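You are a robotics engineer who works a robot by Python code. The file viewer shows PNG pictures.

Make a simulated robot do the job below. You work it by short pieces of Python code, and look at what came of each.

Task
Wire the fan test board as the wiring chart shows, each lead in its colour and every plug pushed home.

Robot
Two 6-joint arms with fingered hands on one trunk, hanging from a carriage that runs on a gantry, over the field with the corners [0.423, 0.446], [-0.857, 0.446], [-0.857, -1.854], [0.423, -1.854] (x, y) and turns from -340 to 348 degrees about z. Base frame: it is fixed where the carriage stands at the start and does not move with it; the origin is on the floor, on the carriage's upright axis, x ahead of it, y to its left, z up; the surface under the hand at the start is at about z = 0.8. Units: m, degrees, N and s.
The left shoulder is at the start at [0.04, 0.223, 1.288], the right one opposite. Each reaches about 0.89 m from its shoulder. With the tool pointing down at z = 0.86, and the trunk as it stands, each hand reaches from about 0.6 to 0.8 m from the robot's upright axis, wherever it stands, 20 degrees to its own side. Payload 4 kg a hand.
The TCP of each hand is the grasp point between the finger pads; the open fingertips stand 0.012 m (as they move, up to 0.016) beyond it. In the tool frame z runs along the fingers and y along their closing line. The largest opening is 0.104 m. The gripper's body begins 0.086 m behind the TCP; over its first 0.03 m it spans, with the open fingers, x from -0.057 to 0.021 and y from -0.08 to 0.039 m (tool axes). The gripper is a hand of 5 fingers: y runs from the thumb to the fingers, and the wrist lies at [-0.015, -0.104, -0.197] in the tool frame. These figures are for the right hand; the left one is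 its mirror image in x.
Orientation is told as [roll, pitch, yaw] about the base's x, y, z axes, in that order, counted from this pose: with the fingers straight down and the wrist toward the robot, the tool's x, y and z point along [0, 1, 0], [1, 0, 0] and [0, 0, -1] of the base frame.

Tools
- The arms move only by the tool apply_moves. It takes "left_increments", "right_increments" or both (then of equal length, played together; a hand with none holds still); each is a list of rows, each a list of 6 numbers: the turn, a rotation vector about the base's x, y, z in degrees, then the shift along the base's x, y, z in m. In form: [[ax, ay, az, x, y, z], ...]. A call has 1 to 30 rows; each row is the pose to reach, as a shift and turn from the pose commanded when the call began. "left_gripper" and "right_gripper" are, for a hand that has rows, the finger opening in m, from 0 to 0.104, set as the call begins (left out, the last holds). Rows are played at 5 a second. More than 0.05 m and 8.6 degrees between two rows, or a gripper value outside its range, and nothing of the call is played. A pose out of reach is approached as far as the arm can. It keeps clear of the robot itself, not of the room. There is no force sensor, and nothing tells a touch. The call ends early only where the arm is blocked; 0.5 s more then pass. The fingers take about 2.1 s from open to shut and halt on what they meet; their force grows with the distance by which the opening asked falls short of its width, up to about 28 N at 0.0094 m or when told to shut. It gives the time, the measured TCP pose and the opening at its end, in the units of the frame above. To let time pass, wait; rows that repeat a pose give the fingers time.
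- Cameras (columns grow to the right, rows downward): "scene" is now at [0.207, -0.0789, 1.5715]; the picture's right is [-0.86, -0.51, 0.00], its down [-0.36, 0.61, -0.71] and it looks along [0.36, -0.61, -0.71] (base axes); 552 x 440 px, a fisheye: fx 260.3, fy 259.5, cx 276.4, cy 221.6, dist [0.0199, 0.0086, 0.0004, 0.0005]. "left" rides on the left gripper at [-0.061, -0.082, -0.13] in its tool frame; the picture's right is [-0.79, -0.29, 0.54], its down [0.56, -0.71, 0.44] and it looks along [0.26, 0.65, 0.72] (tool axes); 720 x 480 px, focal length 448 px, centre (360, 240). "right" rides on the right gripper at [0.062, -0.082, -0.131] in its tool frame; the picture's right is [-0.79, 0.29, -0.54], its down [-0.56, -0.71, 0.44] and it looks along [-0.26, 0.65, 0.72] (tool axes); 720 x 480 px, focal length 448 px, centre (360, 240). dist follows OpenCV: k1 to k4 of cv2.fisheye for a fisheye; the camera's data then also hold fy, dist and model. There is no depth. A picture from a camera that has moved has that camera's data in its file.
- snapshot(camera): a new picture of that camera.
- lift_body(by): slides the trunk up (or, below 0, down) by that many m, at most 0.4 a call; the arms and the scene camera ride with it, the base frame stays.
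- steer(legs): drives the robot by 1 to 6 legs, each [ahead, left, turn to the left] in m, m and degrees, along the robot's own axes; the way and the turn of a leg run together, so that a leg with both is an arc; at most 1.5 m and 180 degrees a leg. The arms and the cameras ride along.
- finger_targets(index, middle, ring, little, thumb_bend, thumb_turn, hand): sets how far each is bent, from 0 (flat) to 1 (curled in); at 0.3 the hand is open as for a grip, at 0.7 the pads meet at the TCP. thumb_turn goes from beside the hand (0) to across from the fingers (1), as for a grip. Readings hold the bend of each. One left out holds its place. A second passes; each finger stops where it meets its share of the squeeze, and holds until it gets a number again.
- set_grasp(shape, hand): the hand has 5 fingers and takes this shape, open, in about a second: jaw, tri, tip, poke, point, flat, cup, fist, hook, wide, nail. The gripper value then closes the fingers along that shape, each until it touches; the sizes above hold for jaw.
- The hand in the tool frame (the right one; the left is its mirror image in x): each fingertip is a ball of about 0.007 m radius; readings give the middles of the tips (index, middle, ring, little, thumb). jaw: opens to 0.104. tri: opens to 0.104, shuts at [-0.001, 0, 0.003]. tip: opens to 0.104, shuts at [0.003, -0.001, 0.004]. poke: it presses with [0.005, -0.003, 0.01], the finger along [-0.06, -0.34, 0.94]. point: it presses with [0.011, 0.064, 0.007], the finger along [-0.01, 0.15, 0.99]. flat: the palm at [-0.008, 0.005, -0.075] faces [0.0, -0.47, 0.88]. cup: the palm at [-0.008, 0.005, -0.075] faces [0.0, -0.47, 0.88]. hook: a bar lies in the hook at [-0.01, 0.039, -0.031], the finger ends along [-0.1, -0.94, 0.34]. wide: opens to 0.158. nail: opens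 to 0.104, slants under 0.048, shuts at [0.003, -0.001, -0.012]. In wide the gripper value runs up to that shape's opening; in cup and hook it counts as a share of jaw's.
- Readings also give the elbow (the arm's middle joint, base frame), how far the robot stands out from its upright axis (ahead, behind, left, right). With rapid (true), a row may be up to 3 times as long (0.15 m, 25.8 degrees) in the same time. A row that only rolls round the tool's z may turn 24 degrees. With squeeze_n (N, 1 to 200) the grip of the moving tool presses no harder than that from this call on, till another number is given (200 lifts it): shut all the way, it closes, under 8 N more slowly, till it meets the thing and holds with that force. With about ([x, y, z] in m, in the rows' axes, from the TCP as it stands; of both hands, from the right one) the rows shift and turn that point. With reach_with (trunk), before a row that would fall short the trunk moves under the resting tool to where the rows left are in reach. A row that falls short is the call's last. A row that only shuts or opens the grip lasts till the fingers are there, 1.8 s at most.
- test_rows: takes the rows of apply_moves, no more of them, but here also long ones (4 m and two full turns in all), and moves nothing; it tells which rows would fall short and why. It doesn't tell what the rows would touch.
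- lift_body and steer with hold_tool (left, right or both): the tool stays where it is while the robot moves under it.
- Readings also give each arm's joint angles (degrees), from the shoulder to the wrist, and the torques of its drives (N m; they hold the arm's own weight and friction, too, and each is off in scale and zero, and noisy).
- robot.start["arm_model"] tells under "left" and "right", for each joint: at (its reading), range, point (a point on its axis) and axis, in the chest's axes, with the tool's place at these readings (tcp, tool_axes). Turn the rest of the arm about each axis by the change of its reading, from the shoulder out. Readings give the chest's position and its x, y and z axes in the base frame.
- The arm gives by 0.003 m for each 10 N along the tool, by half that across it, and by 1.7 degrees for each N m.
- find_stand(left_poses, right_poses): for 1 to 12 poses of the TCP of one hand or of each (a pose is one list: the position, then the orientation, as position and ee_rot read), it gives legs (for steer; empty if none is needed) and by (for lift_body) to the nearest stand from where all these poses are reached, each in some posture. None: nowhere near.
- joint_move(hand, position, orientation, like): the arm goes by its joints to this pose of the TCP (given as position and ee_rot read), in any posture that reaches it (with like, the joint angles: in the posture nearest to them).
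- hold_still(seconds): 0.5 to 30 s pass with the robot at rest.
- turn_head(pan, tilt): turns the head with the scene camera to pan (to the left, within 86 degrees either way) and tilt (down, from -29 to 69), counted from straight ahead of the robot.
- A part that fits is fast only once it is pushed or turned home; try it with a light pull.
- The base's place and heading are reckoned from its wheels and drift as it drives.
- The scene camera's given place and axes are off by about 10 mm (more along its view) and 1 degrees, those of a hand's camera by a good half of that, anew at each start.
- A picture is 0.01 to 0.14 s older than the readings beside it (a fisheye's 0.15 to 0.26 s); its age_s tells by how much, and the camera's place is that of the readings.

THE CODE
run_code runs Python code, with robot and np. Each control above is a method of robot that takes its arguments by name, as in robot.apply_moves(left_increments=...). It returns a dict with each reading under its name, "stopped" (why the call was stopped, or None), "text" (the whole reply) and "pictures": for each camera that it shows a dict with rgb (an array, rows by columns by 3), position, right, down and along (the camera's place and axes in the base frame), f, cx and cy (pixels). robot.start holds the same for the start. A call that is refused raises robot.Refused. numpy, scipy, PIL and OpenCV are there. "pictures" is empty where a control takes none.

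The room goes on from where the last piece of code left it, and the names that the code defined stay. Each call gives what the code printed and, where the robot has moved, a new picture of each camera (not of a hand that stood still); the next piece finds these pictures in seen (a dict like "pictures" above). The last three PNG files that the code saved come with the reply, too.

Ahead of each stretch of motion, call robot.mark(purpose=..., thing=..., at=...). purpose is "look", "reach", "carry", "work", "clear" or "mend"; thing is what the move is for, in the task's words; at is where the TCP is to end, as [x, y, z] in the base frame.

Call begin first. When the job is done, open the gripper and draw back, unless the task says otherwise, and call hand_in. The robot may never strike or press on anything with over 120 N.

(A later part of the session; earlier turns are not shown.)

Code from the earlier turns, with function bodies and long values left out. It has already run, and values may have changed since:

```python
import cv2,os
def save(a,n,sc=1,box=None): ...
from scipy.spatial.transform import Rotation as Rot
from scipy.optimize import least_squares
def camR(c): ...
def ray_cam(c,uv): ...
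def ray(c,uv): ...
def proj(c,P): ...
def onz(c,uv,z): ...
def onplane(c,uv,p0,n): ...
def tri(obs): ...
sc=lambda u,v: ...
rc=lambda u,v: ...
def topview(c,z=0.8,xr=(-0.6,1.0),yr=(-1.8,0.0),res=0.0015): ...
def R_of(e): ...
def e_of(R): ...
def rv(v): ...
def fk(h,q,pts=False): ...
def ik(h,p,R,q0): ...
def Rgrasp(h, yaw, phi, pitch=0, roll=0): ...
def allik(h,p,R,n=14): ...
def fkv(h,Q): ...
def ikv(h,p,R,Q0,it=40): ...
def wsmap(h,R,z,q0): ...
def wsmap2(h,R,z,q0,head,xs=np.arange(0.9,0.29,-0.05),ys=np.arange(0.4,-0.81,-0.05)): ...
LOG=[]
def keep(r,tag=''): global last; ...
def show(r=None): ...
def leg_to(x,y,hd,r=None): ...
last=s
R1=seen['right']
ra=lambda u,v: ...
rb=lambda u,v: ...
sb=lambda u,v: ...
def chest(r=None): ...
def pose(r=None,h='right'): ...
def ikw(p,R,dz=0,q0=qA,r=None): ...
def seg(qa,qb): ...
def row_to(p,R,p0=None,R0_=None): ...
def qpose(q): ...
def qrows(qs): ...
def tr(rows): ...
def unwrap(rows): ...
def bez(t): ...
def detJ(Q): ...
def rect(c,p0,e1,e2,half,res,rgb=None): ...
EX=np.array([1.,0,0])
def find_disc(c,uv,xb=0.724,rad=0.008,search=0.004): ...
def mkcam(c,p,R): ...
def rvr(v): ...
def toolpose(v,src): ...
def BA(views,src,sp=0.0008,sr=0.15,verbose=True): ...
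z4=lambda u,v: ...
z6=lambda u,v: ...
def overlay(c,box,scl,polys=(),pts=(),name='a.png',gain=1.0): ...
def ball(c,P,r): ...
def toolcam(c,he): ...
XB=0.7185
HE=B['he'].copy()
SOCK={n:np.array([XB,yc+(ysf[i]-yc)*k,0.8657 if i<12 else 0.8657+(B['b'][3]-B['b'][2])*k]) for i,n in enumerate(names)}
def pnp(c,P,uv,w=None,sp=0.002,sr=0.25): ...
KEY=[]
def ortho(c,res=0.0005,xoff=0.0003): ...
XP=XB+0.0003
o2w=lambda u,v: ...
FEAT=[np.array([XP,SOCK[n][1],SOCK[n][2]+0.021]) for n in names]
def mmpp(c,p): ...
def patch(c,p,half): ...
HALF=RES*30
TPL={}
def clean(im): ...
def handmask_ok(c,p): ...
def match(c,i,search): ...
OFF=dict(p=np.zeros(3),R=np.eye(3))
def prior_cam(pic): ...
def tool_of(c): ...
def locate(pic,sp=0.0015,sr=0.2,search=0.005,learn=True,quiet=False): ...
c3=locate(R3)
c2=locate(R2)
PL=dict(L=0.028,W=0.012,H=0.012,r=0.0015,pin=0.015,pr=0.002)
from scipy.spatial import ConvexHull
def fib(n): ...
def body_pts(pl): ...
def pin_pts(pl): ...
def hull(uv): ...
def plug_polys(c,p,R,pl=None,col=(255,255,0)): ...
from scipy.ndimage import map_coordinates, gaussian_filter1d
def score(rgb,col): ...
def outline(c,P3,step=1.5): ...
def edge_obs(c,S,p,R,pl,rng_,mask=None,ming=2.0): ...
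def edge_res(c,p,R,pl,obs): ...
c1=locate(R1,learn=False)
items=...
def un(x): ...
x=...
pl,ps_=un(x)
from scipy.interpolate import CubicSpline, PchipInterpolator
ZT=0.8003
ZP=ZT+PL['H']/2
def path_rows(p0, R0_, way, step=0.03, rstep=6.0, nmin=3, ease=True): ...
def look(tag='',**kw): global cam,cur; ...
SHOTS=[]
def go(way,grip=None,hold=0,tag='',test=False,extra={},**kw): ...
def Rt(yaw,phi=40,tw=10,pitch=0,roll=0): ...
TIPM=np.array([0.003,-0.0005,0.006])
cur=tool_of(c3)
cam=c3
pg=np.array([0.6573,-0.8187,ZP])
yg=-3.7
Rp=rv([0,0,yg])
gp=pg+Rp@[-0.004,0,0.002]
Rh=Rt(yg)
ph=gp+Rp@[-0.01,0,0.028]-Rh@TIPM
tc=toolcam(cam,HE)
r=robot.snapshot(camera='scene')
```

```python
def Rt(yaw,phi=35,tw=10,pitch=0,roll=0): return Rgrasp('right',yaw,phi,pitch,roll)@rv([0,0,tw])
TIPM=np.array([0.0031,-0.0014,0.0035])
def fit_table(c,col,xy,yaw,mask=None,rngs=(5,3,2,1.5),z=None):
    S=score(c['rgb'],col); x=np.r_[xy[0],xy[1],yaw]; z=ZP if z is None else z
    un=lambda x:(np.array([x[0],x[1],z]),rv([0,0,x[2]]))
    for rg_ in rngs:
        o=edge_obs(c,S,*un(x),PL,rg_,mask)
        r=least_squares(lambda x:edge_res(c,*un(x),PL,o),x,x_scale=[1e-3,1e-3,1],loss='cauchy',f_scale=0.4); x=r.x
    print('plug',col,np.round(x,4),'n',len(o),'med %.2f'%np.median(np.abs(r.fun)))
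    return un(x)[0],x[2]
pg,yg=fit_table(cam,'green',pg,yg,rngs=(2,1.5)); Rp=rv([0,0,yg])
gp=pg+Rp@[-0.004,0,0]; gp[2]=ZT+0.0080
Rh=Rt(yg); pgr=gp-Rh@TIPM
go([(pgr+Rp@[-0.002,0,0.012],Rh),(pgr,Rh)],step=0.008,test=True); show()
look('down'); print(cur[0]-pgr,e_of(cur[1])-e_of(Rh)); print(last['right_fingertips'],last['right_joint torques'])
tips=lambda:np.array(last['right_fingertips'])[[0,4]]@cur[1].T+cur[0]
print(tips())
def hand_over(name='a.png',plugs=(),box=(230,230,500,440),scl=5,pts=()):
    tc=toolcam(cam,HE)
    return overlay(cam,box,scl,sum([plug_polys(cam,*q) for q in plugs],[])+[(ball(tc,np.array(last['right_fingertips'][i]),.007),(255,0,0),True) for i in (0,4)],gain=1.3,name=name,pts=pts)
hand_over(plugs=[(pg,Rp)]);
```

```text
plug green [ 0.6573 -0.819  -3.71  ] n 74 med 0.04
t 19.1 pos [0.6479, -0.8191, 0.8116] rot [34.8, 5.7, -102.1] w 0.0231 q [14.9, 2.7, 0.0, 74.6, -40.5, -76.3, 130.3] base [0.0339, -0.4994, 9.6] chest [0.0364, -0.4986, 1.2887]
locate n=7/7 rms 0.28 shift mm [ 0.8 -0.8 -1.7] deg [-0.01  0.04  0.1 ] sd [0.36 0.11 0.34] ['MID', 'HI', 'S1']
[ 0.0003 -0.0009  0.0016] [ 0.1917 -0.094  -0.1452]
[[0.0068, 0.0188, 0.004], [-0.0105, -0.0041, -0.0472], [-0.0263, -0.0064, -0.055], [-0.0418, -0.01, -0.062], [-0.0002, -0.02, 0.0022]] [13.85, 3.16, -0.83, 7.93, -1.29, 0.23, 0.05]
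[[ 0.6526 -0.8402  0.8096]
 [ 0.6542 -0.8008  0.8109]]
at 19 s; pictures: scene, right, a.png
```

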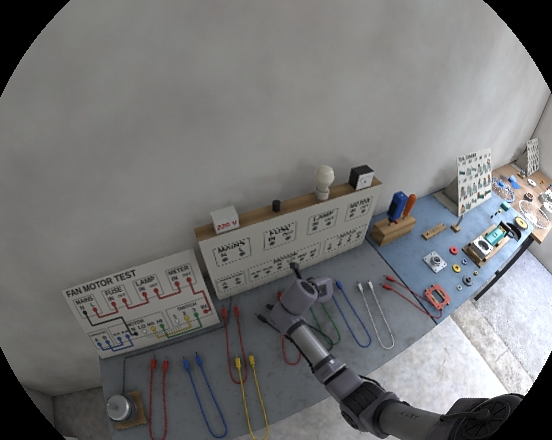

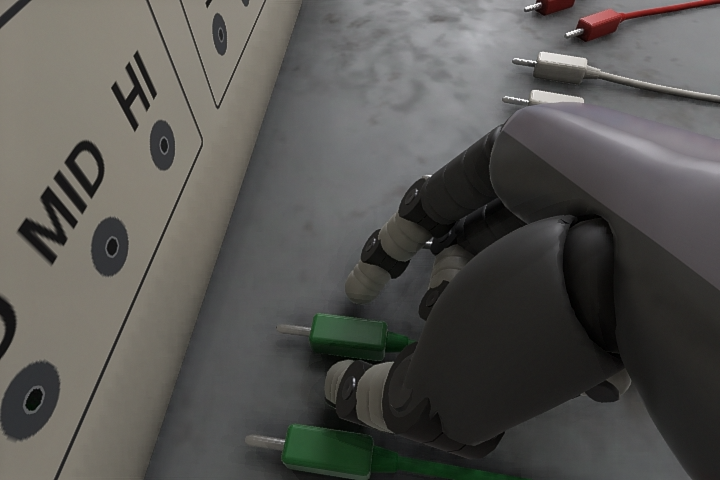

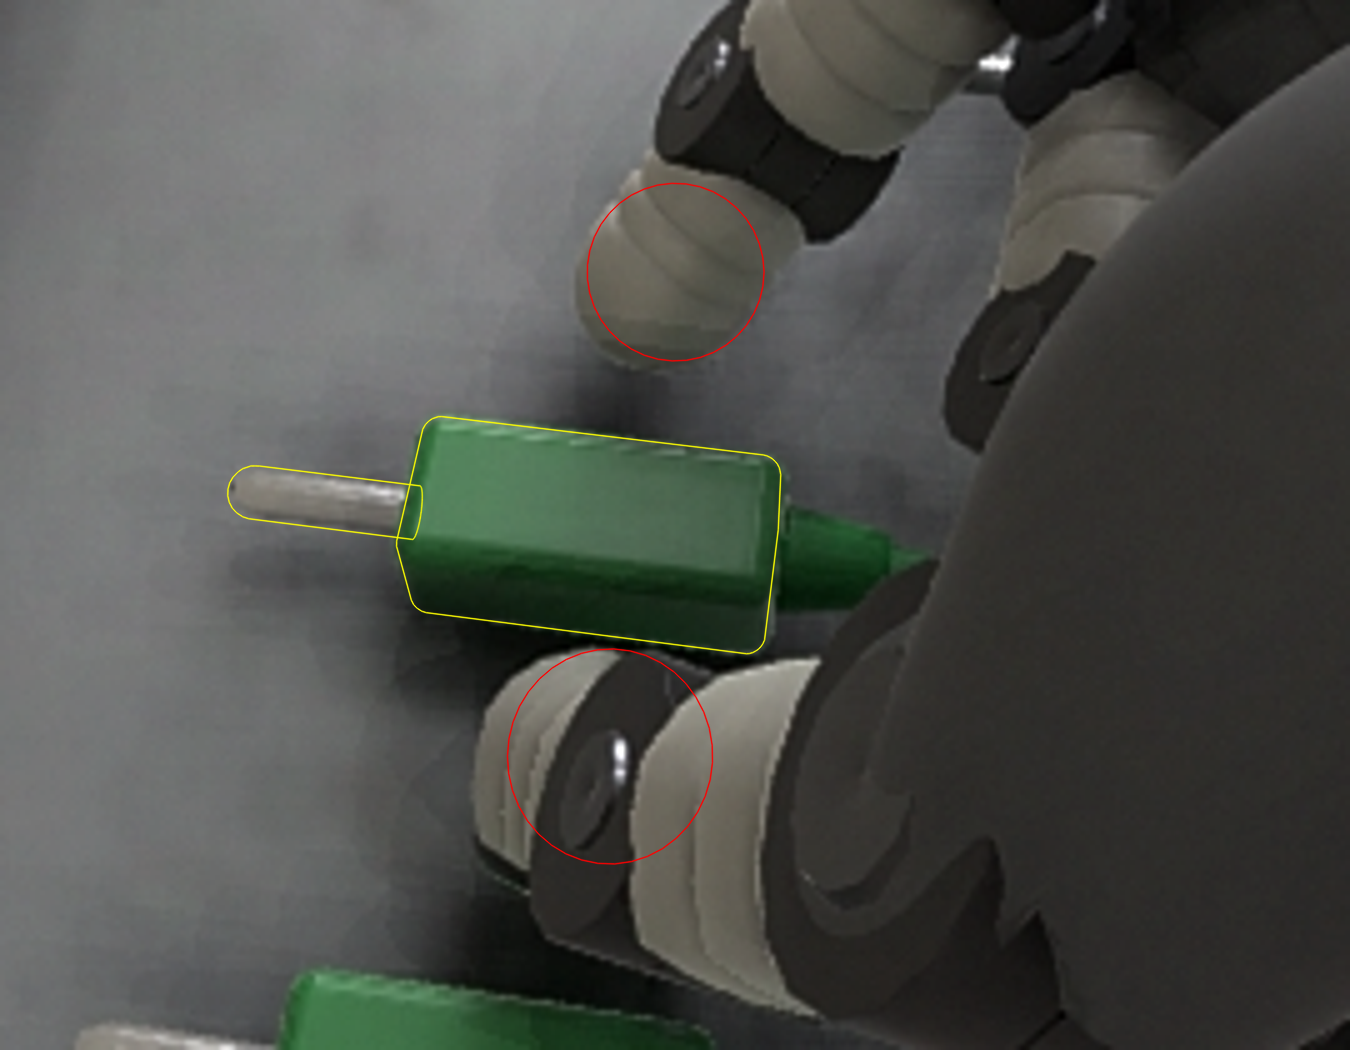

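```python
for t,r in LOG[-5:]: print(t,r['right_joint angles'],r['right_joint torques'],r['right_position'])
def Jw(r):
    c,A=chest(r); pp,RR,P,Ax=fkv('right',np.array([r['right_joint angles']]))
    return (np.cross(Ax[0],pp[0]-P[0])@A.T)   # rows: joints, torque per N along base x,y,z at the TCP
print(Jw(last))
```

```text
[51.6, 98.8, 0.0, 123.9, -74.6, 97.2, -146.2] [4.11, 9.04, -0.85, -3.29, 0.33, -0.68, 0.07] [0.3745, -0.7959, 1.3257]
 [-56.6, 132.9, 0.0, 135.4, 28.0, -80.8, -140.3] [13.18, 5.84, -0.83, 1.1, -0.54, -1.0, 0.01] [0.5494, -0.8502, 0.9899]
 [0.4, 5.2, 0.0, 106.9, -39.2, -79.1, 112.6] [9.43, 3.78, -0.79, 7.95, -1.18, 0.47, 0.01] [0.586, -0.8295, 0.9104]
 [10.9, 1.9, 0.0, 83.3, -42.1, -76.8, 130.5] [12.77, 2.77, -0.87, 7.72, -1.39, 0.32, 0.08] [0.6368, -0.8149, 0.8376]
 [14.9, 2.7, 0.0, 74.6, -40.5, -76.3, 130.3] [13.85, 3.16, -0.83, 7.93, -1.29, 0.23, 0.05] [0.6479, -0.8191, 0.8116]
[[ 0.4704  0.0813  0.5086]
 [ 0.0511 -0.592   0.1898]
 [ 0.1559  0.0431  0.3926]
 [-0.0203  0.1176 -0.1739]
 [ 0.1947  0.0903  0.0607]
 [ 0.0203 -0.0193  0.0263]]
at 19 s; pictures: none, as the robot has not moved
```

```python
def inc(d,n=1,grip=None,hold=0,tag='',rot=(0,0,0),**kw):
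    d=np.array(d,float)@OFF['R']; rot=np.array(rot,float)@OFF['R']
    rows=[np.r_[rot*(i+1)/n,d*(i+1)/n].tolist() for i in range(n)]; rows+=[rows[-1]]*hold
    a=dict(right_increments=rows,**kw)
    if grip is not None: a['right_gripper']=grip
    return keep(robot.apply_moves(**a),tag)
inc([0,0.0008,-0.0014],grip=0.0,hold=4); show(); print(last['right_fingertips'],last['right_joint torques'])
look('pinched'); print(tips())
hand_over(plugs=[(pg,Rp)]);
```

```text
t 20.6 pos [0.6513, -0.8173, 0.8121] rot [35.0, 5.8, -102.1] w 0.0058 q [15.1, 2.6, 0.0, 74.5, -40.6, -76.1, 130.5] base [0.034, -0.4994, 9.6] chest [0.0379, -0.4995, 1.29]
[[0.0057, 0.0079, 0.004], [-0.0097, -0.003, -0.051], [-0.0263, -0.007, -0.0596], [-0.0422, -0.0106, -0.065], [-0.0035, -0.0093, 0.0019]] [10.15, 2.4, -0.83, 5.02, -0.38, -0.88, -0.23]
locate n=8/8 rms 0.27 shift mm [ 1.5 -1.3 -1.2] deg [0.06 0.06 0.08] sd [0.26 0.1  0.24] ['LO', 'MID', 'HI', 'S1']
[[ 0.6571 -0.8282  0.8117]
 [ 0.6522 -0.8093  0.8099]]
at 21 s; pictures: scene, right, a.png
```

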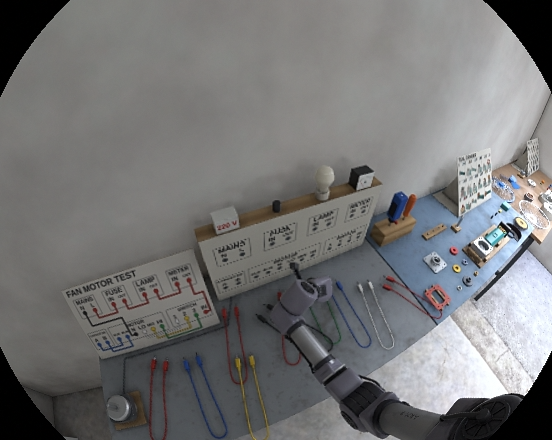

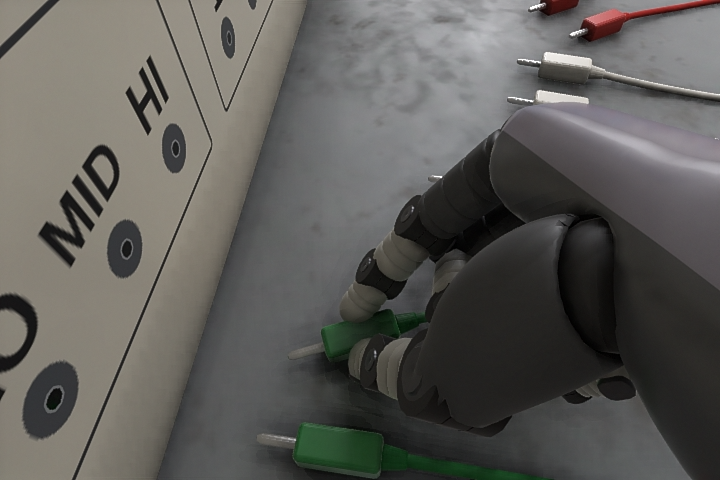

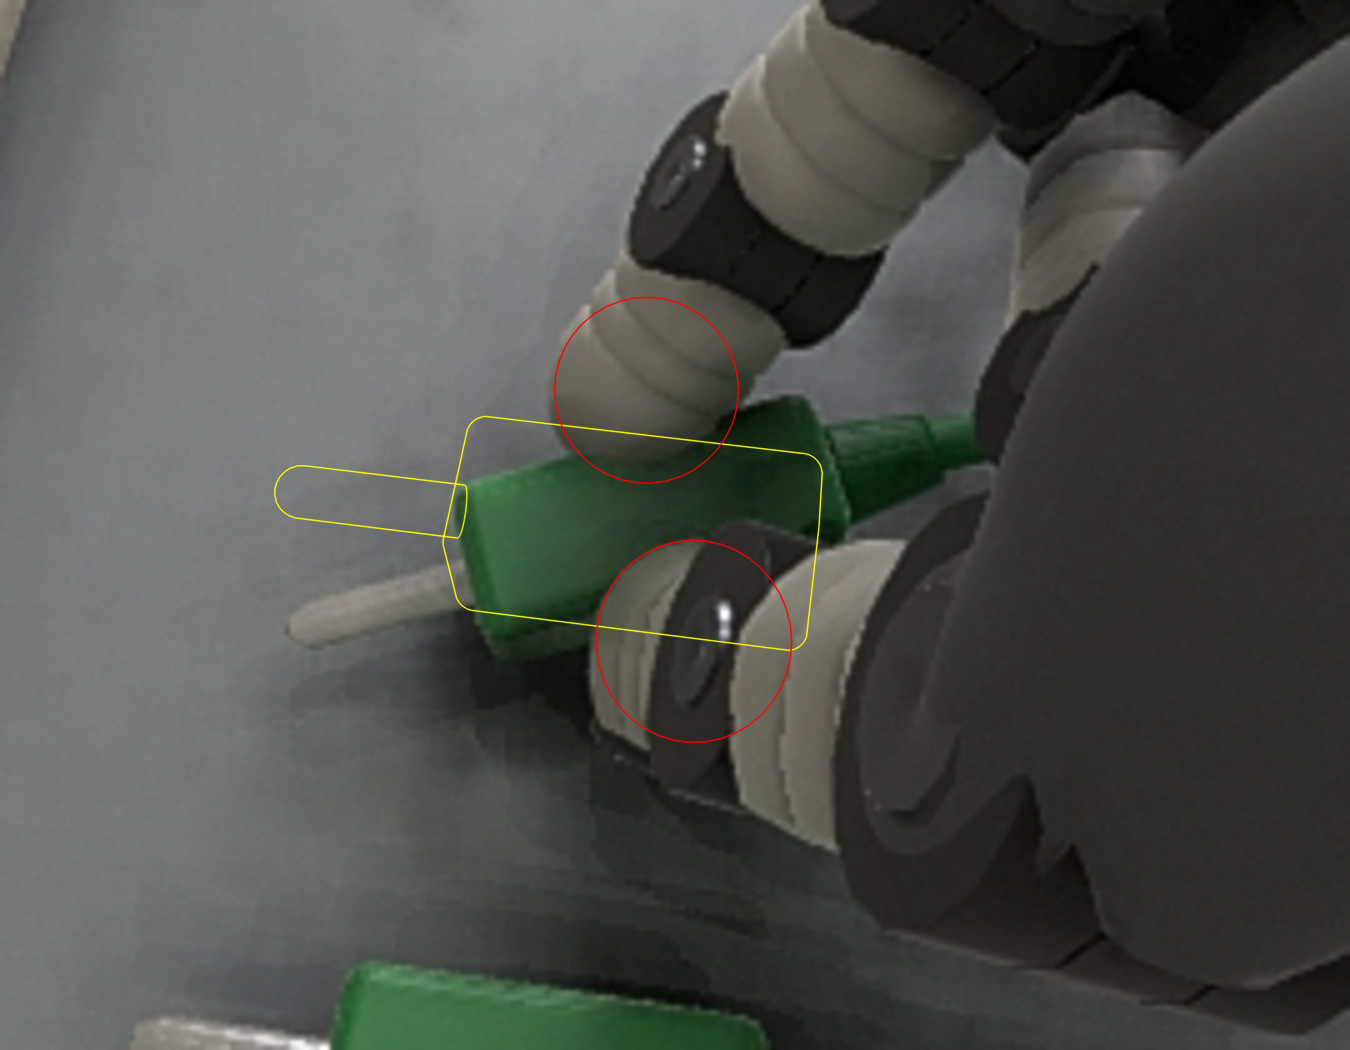

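```python
robot.mark(purpose='carry',thing='green lead plug to SWITCH 3',at=[0.70,-1.009,0.868])
inc([-0.003,0,0.012],n=3,grip=0.0,hold=2,squeeze_n=12); show(); print(last['right_fingertips'],last['right_bend'],last['right_joint torques'])
look('lift'); print(tips())
hand_over();
```

```text
t 21.9 pos [0.646, -0.8184, 0.8208] rot [34.8, 5.6, -102.1] w 0.0066 q [14.5, 2.5, 0.0, 77.0, -40.3, -77.9, 129.0] base [0.0339, -0.4994, 9.6] chest [0.0373, -0.4983, 1.2885]
[[0.0062, 0.0088, 0.004], [-0.0096, -0.002, -0.0589], [-0.0265, -0.0051, -0.066], [-0.0432, -0.008, -0.0718], [0.0023, -0.0135, 0.0032]] [0.68, 1.0, 1.0, 1.0, 0.67, 1.0] [14.75, 2.99, -0.74, 7.47, -1.36, 0.23, 0.07]
locate n=8/8 rms 0.20 shift mm [ 0.5 -1.2 -1.6] deg [0.03 0.02 0.1 ] sd [0.27 0.12 0.25] ['LO', 'MID', 'HI', 'S1']
[[ 0.6513 -0.8294  0.82  ]
 [ 0.6524 -0.8068  0.8206]]
at 22 s; pictures: scene, right, a.png
```

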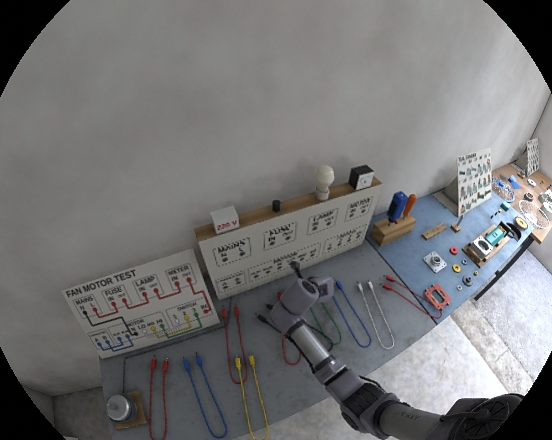

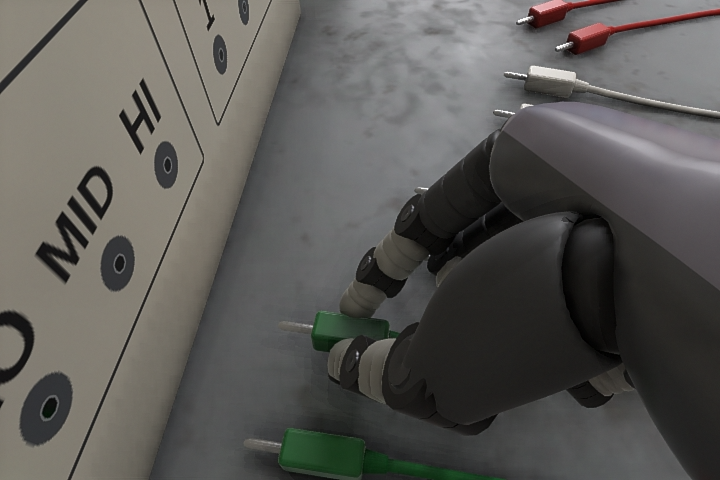

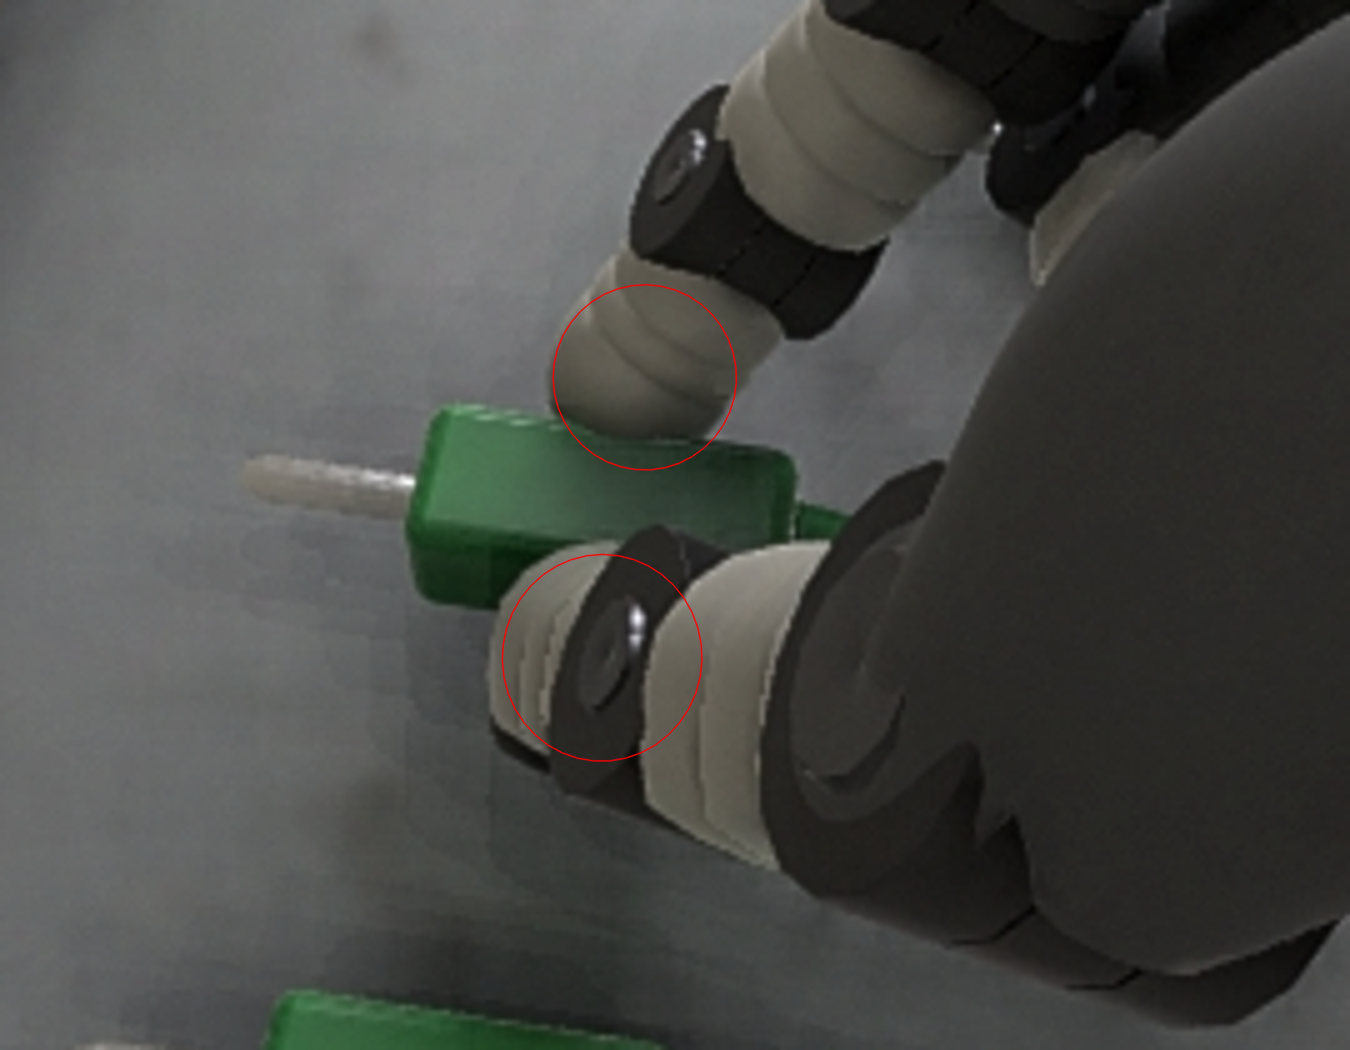

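```python
G0_R=Rt(0).T.copy(); G0_p=TIPM+G0_R@[0.004,0,-0.0022]
def pin_obs(c,p,R,rng_=2.5):
    # centre line and tip of the pin from its contrast with the background
    A_=c['rgb'].astype(np.float32); a,b=proj(c,np.array([[PL['L']/2+0.0025,0,0],[PL['L']/2+PL['pin']-0.0025,0,0]])@R.T+p)
    t=(b-a)/np.linalg.norm(b-a); n=np.array([-t[1],t[0]]); k=c['f']/((p+R[:,0]*0.022-c['position'])@c['along']); w=PL['pr']*k
    ts=np.arange(-w-rng_-2,w+rng_+2.01,0.2); out=[]
    def prof(q): return np.stack([map_coordinates(A_[...,i],[q[:,1],q[:,0]],order=1,mode='nearest') for i in range(3)],1)
    for f_ in np.linspace(0,1,7):
        u=a+(b-a)*f_; v=sum(prof(u+o*t+ts[:,None]*n) for o in (-1.5,-.5,.5,1.5))/4
        g=np.linalg.norm(gaussian_filter1d(v,2.5,axis=0,order=1),axis=1)*5
        best=None
        for ww in np.arange(w-0.6,w+0.41,0.2):
            cs=np.arange(-rng_,rng_+.01,0.1); g1=np.interp(cs-ww,ts,g); g2=np.interp(cs+ww,ts,g); sc_=np.sqrt(g1*g2); j=sc_.argmax()
            if best is None or sc_[j]>best[0]: best=(sc_[j],cs[j])
        if best[0]>3: out.append((PL['L']/2+0.0025+f_*(PL['pin']-0.005),u+best[1]*n,n,best[0]))
    cen=proj(c,p+R[:,0]*(PL['L']/2+PL['pin']-PL['pr']))[0]
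    off=np.median([(o[1]-cen)@n for o in out[-3:]]) if out else 0
    ts=np.arange(w-rng_-1.5,w+rng_+1.51,0.2); v=sum(prof(cen+(off+o)*n+ts[:,None]*t) for o in (-1,0,1))/3
    g=np.linalg.norm(gaussian_filter1d(v,2.5,axis=0,order=1),axis=1)*5; g[:6]=0;g[-6:]=0; j=g.argmax()
    return out,(cen+(ts[j]-w)*t,t,g[j])
def fit_hand(c,col,G=None,rngs=(4,3,2,1.5,1.5),usepin=True,Gp=None,sp=(0.004,0.0007,0.003),sr=(6,6,4),tipuv=None):
    tc=toolcam(c,HE); S=score(c['rgb'],col); Gp=Gp or (G0_p,G0_R); p0,R0_=G or Gp
    x=np.r_[Gp[1].T@(p0-Gp[0]),Rot.from_matrix(Gp[1].T@R0_).as_rotvec(degrees=True)]
    un=lambda x:(Gp[0]+Gp[1]@x[:3],Gp[1]@rv(x[3:]))
    th=np.array([0.002,-0.0135,0.003]); mask=np.zeros((480,720),np.uint8)
    u=proj(tc,th)[0]; cv2.circle(mask,(int(u[0]),int(u[1])),27,1,-1); cv2.fillPoly(mask,[np.array([[u[0],u[1]-29],[420,u[1]-29],[420,420],[u[0],420]],np.int32)],1)
    for rg_ in rngs:
        p,R=un(x); o=edge_obs(tc,S,p,R,PL,rg_,mask); po,tp=pin_obs(tc,p,R,rg_) if usepin else ([],None)
        def f(x):
            p,R=un(x); res=[edge_res(tc,p,R,PL,o)/0.35]
            if po: res.append(((proj(tc,np.array([[q[0],0,0] for q in po])@R.T+p)-np.array([q[1] for q in po]))*np.array([q[2] for q in po])).sum(1)/0.25)
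            if tp is not None and tp[2]>3: res.append([(proj(tc,p+R[:,0]*(PL['L']/2+PL['pin']-PL['pr']))[0]-tp[0])@tp[1]/0.3])
            if tipuv is not None: res.append((proj(tc,p+R[:,0]*(PL['L']/2+PL['pin']-PL['pr']))[0]-tipuv)/0.3)
            return np.concatenate(res)
        def g(x):
            r=f(x); r=np.sign(r)*np.sqrt(np.log1p((r/1.5)**2))*1.5
            gpnt=x[:3]+rv(x[3:])@[-0.004,0,0.002]-[-0.004,0,0.002]
            return np.r_[r,gpnt/sp,x[3:]/sr]
        r=least_squares(g,x,x_scale=[1e-3]*3+[1]*3); x=r.x
    p,R=un(x); cov=np.linalg.inv(r.jac.T@r.jac); J=np.c_[np.eye(3),-np.radians(1)*np.array([[0,0,0],[0,0,-1],[0,1,0]])*0.028]
    print('in hand',col,'mm',np.round(x[:3]*1e3,1),'deg(roll,pitch,yaw)',np.round(x[3:],1),'tip mm',np.round(Gp[1].T@(p+R[:,0]*0.028-Gp[0]-Gp[1][:,0]*0.028)*1e3,1),'sd tip',np.round(np.sqrt(np.diag(J@cov@J.T))*1e3,2),'sd rot',np.round(np.sqrt(np.diag(cov))[3:],1),'n',len(o),len(po),'med %.2f'%np.median(np.abs(f(x))))
    return p,R
def plug_w(G): return cur[0]+cur[1]@G[0],cur[1]@G[1]
G=fit_hand(cam,'green'); print(plug_w(G)[0],Rot.from_matrix(plug_w(G)[1]).as_euler('xyz',degrees=True))
hand_over(plugs=[plug_w(G)],box=(260,280,420,390),scl=8);
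```

```text
in hand green mm [-1.3  1.2  0.6] deg(roll,pitch,yaw) [ 0.5 -0.5 -0.9] tip mm [-1.3  0.8  0.8] sd tip [0.12 0.31 0.67] sd rot [1.1 0.8 0.4] n 61 7 med 0.63
[ 0.6535 -0.8177  0.818 ] [ 0.4286 -0.7091 -4.7686]
at 22 s; pictures: a.png
```

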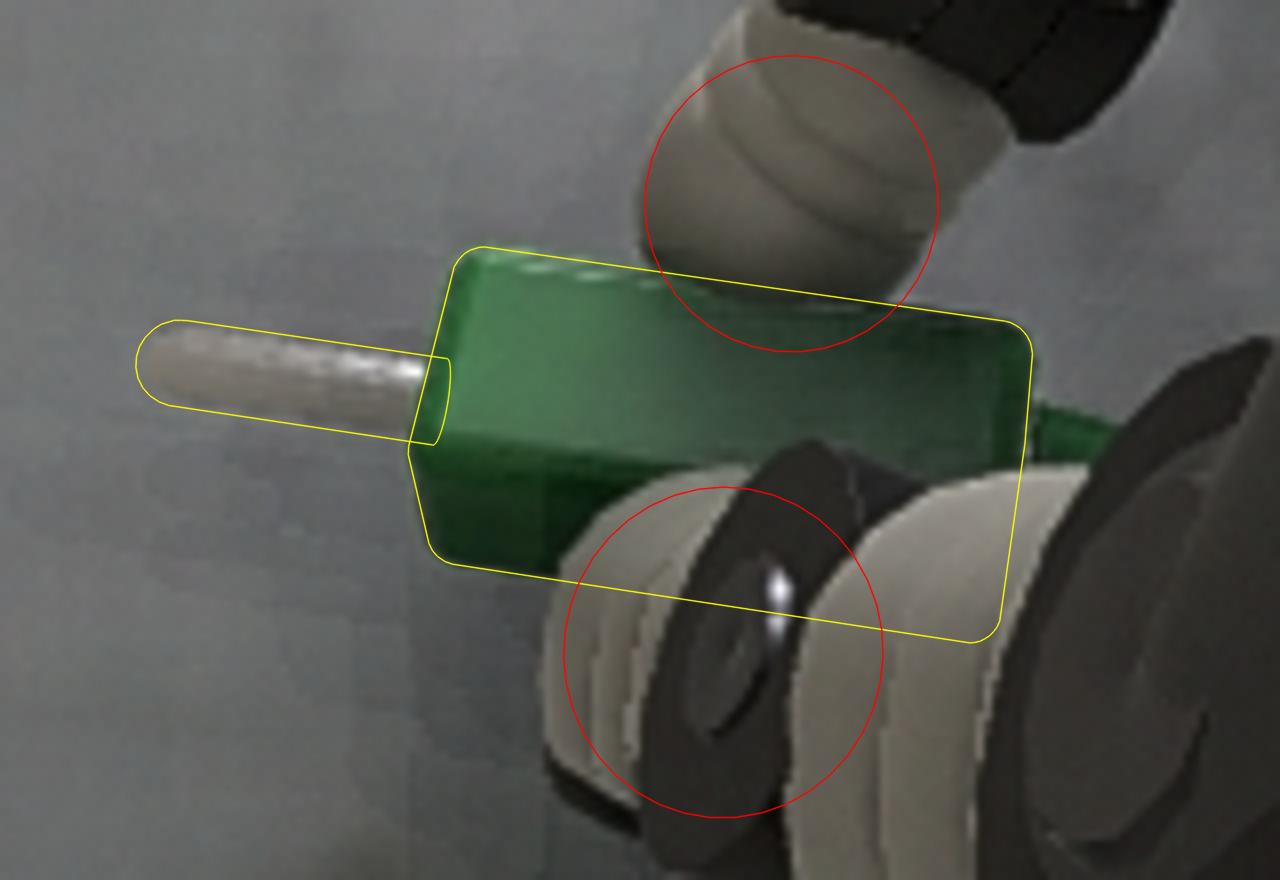

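```python
TIP=PL['L']/2+PL['pin']
XS=XB-0.0003   # face of the socket discs
def tool_for(G,tip,Rp=np.eye(3)):
    R=Rp@G[1].T; return np.array(tip)-Rp[:,0]*TIP-R@G[0],R
def sock(n,gap): return np.array([XS-gap,SOCK[n][1],SOCK[n][2]])
def report(n):
    p,R=plug_w(G); tip=p+R[:,0]*TIP; e=tip-sock(n,0)
    print('tip - socket mm',np.round(e*1e3,2),'plug rpy',np.round(Rot.from_matrix(R).as_euler('xyz',degrees=True),1)); return e
pf,Rf=tool_for(G,sock('S3',0.008))
way=[(np.array([0.64,-0.845,0.862]),Rf),(pf+[-0.025,0.03,0.003],Rf),(pf,Rf)]
robot.mark(purpose='carry',thing='green lead plug to SWITCH 3',at=pf.tolist())
go(way,step=0.025,test=True,hold=1); show(); print(last['right_fingertips'],last['right_joint torques'],last['stands out'])
look('pre'); print(cur[0]-pf)
G=fit_hand(cam,'green',G); report('S3')
hand_over(plugs=[plug_w(G)],box=(210,260,420,400),scl=7,pts=[(proj(cam,sock('S3',0)),(0,255,255))]);
```

```text
t 24.8 pos [0.6744, -1.0095, 0.8693] rot [33.6, 5.1, -97.2] w 0.0066 q [16.2, 28.7, 0.0, 74.6, -12.3, -71.7, 118.3] base [0.0339, -0.4994, 9.6] chest [0.0372, -0.4982, 1.2885]
[[0.0062, 0.0088, 0.004], [-0.0098, -0.0022, -0.058], [-0.027, -0.0049, -0.0652], [-0.0424, -0.0068, -0.0704], [0.0011, -0.0128, 0.0024]] [13.56, 11.06, -0.88, 7.38, -1.39, 0.25, 0.08] [0.668, 0.094, 0.487, 0.647]
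locate n=11/11 rms 0.31 shift mm [ 1.  -2.9 -0.3] deg [0.34 0.16 0.16] sd [0.25 0.21 0.21] ['S2', 'S3', 'SIN']
[-0.001   0.0007  0.0015]
in hand green mm [-1.5  1.6  0.4] deg(roll,pitch,yaw) [-1.8 -3.3  0.9] tip mm [-1.6  2.1  2.1] sd tip [0.1  0.27 0.6 ] sd rot [0.9 0.8 0.4] n 59 7 med 0.54
tip - socket mm [-9.27  2.3   2.35] plug rpy [-2.1 -2.2  2.3]
at 25 s; pictures: scene, right, a.png
```

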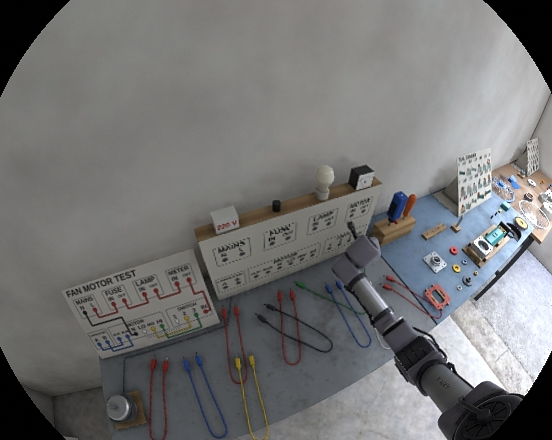

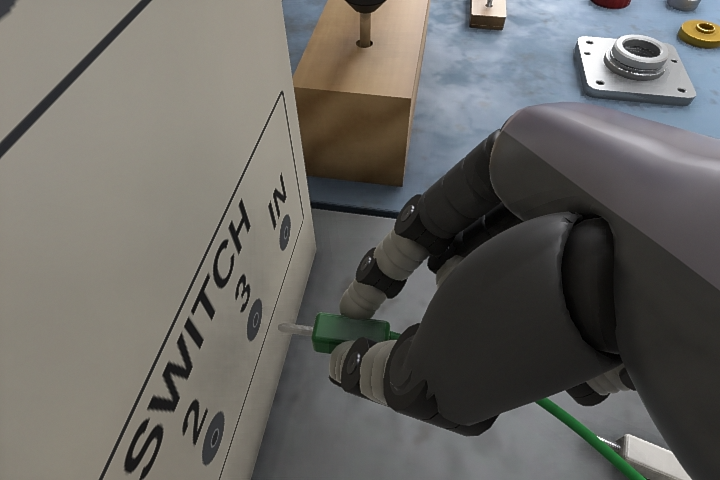

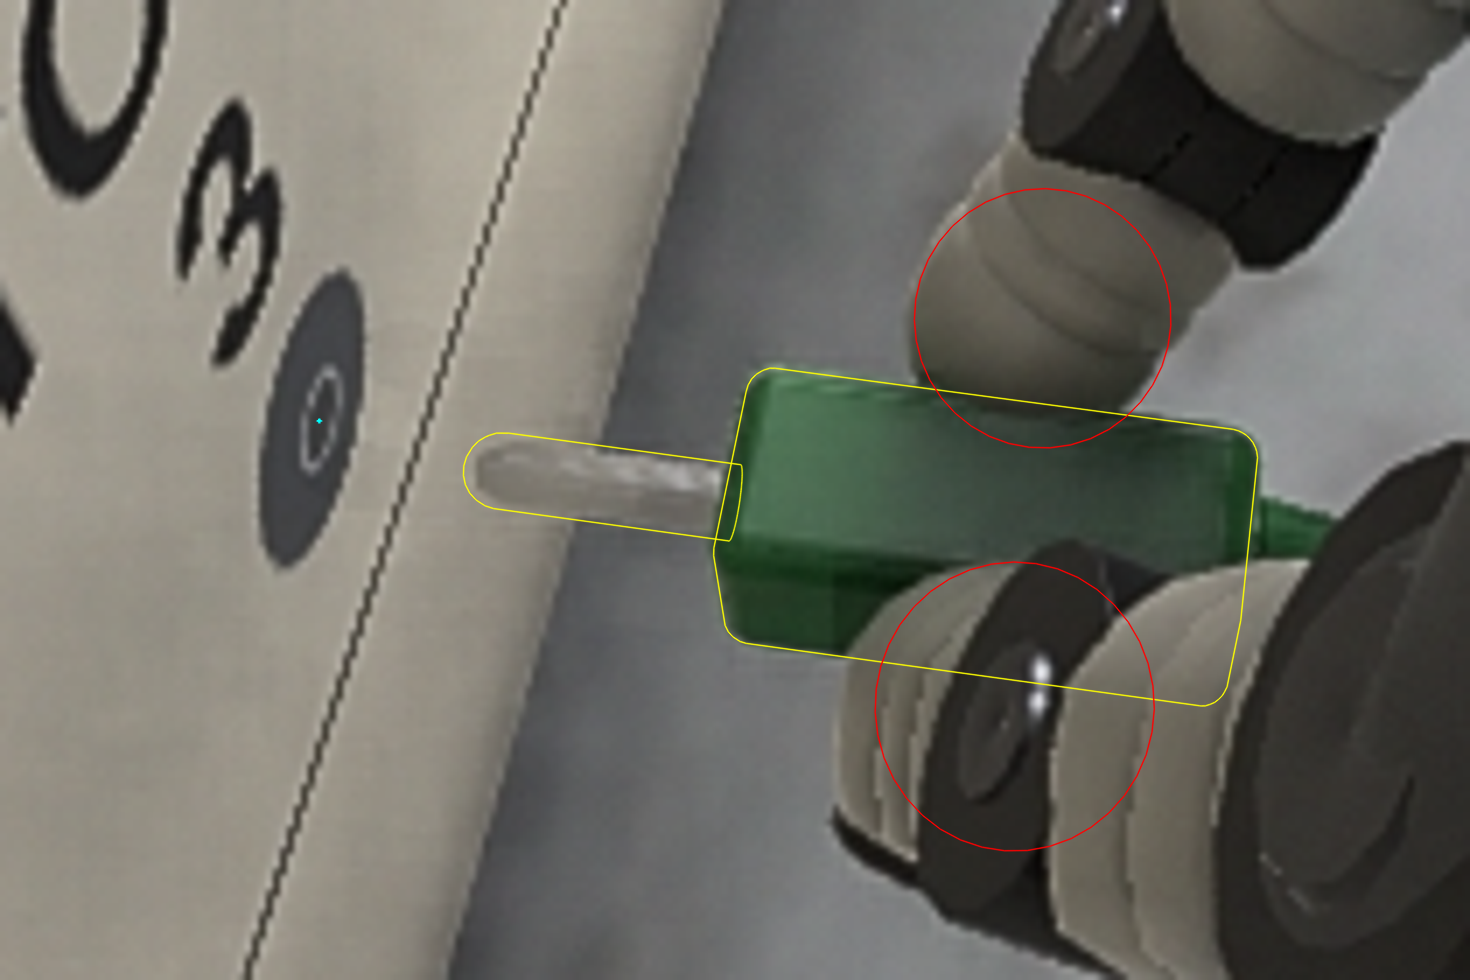

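```python
def build_tpl(xp):
    global XP
    XP=xp; TPL.clear()
    for p in FEAT: p[0]=xp
    for c_ in KEY[1:]:
        for i,p in enumerate(FEAT):
            im=patch(c_,p,HALF)
            if im is None or not clean(im) or not handmask_ok(c_,p) or im.mean(2).std()<8: continue
            q=mmpp(c_,p)
            if i not in TPL or q<TPL[i][1]: TPL[i]=(im.mean(2),q)
for d in (-0.0003,0,0.0003,0.0006):
    build_tpl(XB+d); print(d)
    for sh in (SHOTS[0],SHOTS[-1]): cc=locate(sh[1],learn=False,sp=0.003,sr=0.3)
build_tpl(XB)
save(cam['rgb'],'a.png',10,(170,270,300,480-30))
save(np.clip(cam['rgb']*1.4,0,255).astype(np.uint8),'b.png',11,(270,300,400,370))
```

```text
-0.0003
locate n=10/10 rms 0.15 shift mm [ 0.8 -1.2 -0.4] deg [ 0.03 -0.07  0.04] sd [0.39 0.14 0.36] ['LO', 'MID', 'HI', 'S1', 'S2']
locate n=11/11 rms 0.33 shift mm [ 0.7 -1.4 -1.9] deg [-0.22 -0.13 -0.04] sd [0.25 0.21 0.21] ['S2', 'S3', 'SIN']
0
locate n=10/10 rms 0.04 shift mm [ 1.  -1.2 -0.4] deg [ 0.01 -0.04  0.02] sd [0.39 0.14 0.35] ['LO', 'MID', 'HI', 'S1', 'S2']
locate n=11/11 rms 0.07 shift mm [ 0.9 -2.2 -1.1] deg [0.07 0.03 0.06] sd [0.25 0.21 0.21] ['S2', 'S3', 'SIN']
0.0003
locate n=10/10 rms 0.15 shift mm [ 1.1 -1.1 -0.5] deg [-0.01 -0.    0.01] sd [0.39 0.14 0.36] ['LO', 'MID', 'HI', 'S1', 'S2']
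locate n=11/11 rms 0.30 shift mm [ 1.  -3.  -0.2] deg [0.37 0.18 0.17] sd [0.26 0.22 0.21] ['S2', 'S3', 'SIN']
0.0006
locate n=10/10 rms 0.29 shift mm [ 1.3 -1.1 -0.5] deg [-0.03  0.04 -0.01] sd [0.41 0.14 0.37] ['LO', 'MID', 'HI', 'S1', 'S2']
locate n=10/11 rms 0.36 shift mm [ 1.1 -3.7  0.6] deg [0.64 0.31 0.28] sd [0.27 0.24 0.22] ['S2', 'S3', 'SIN']
at 25 s; pictures: a.png, b.png
```

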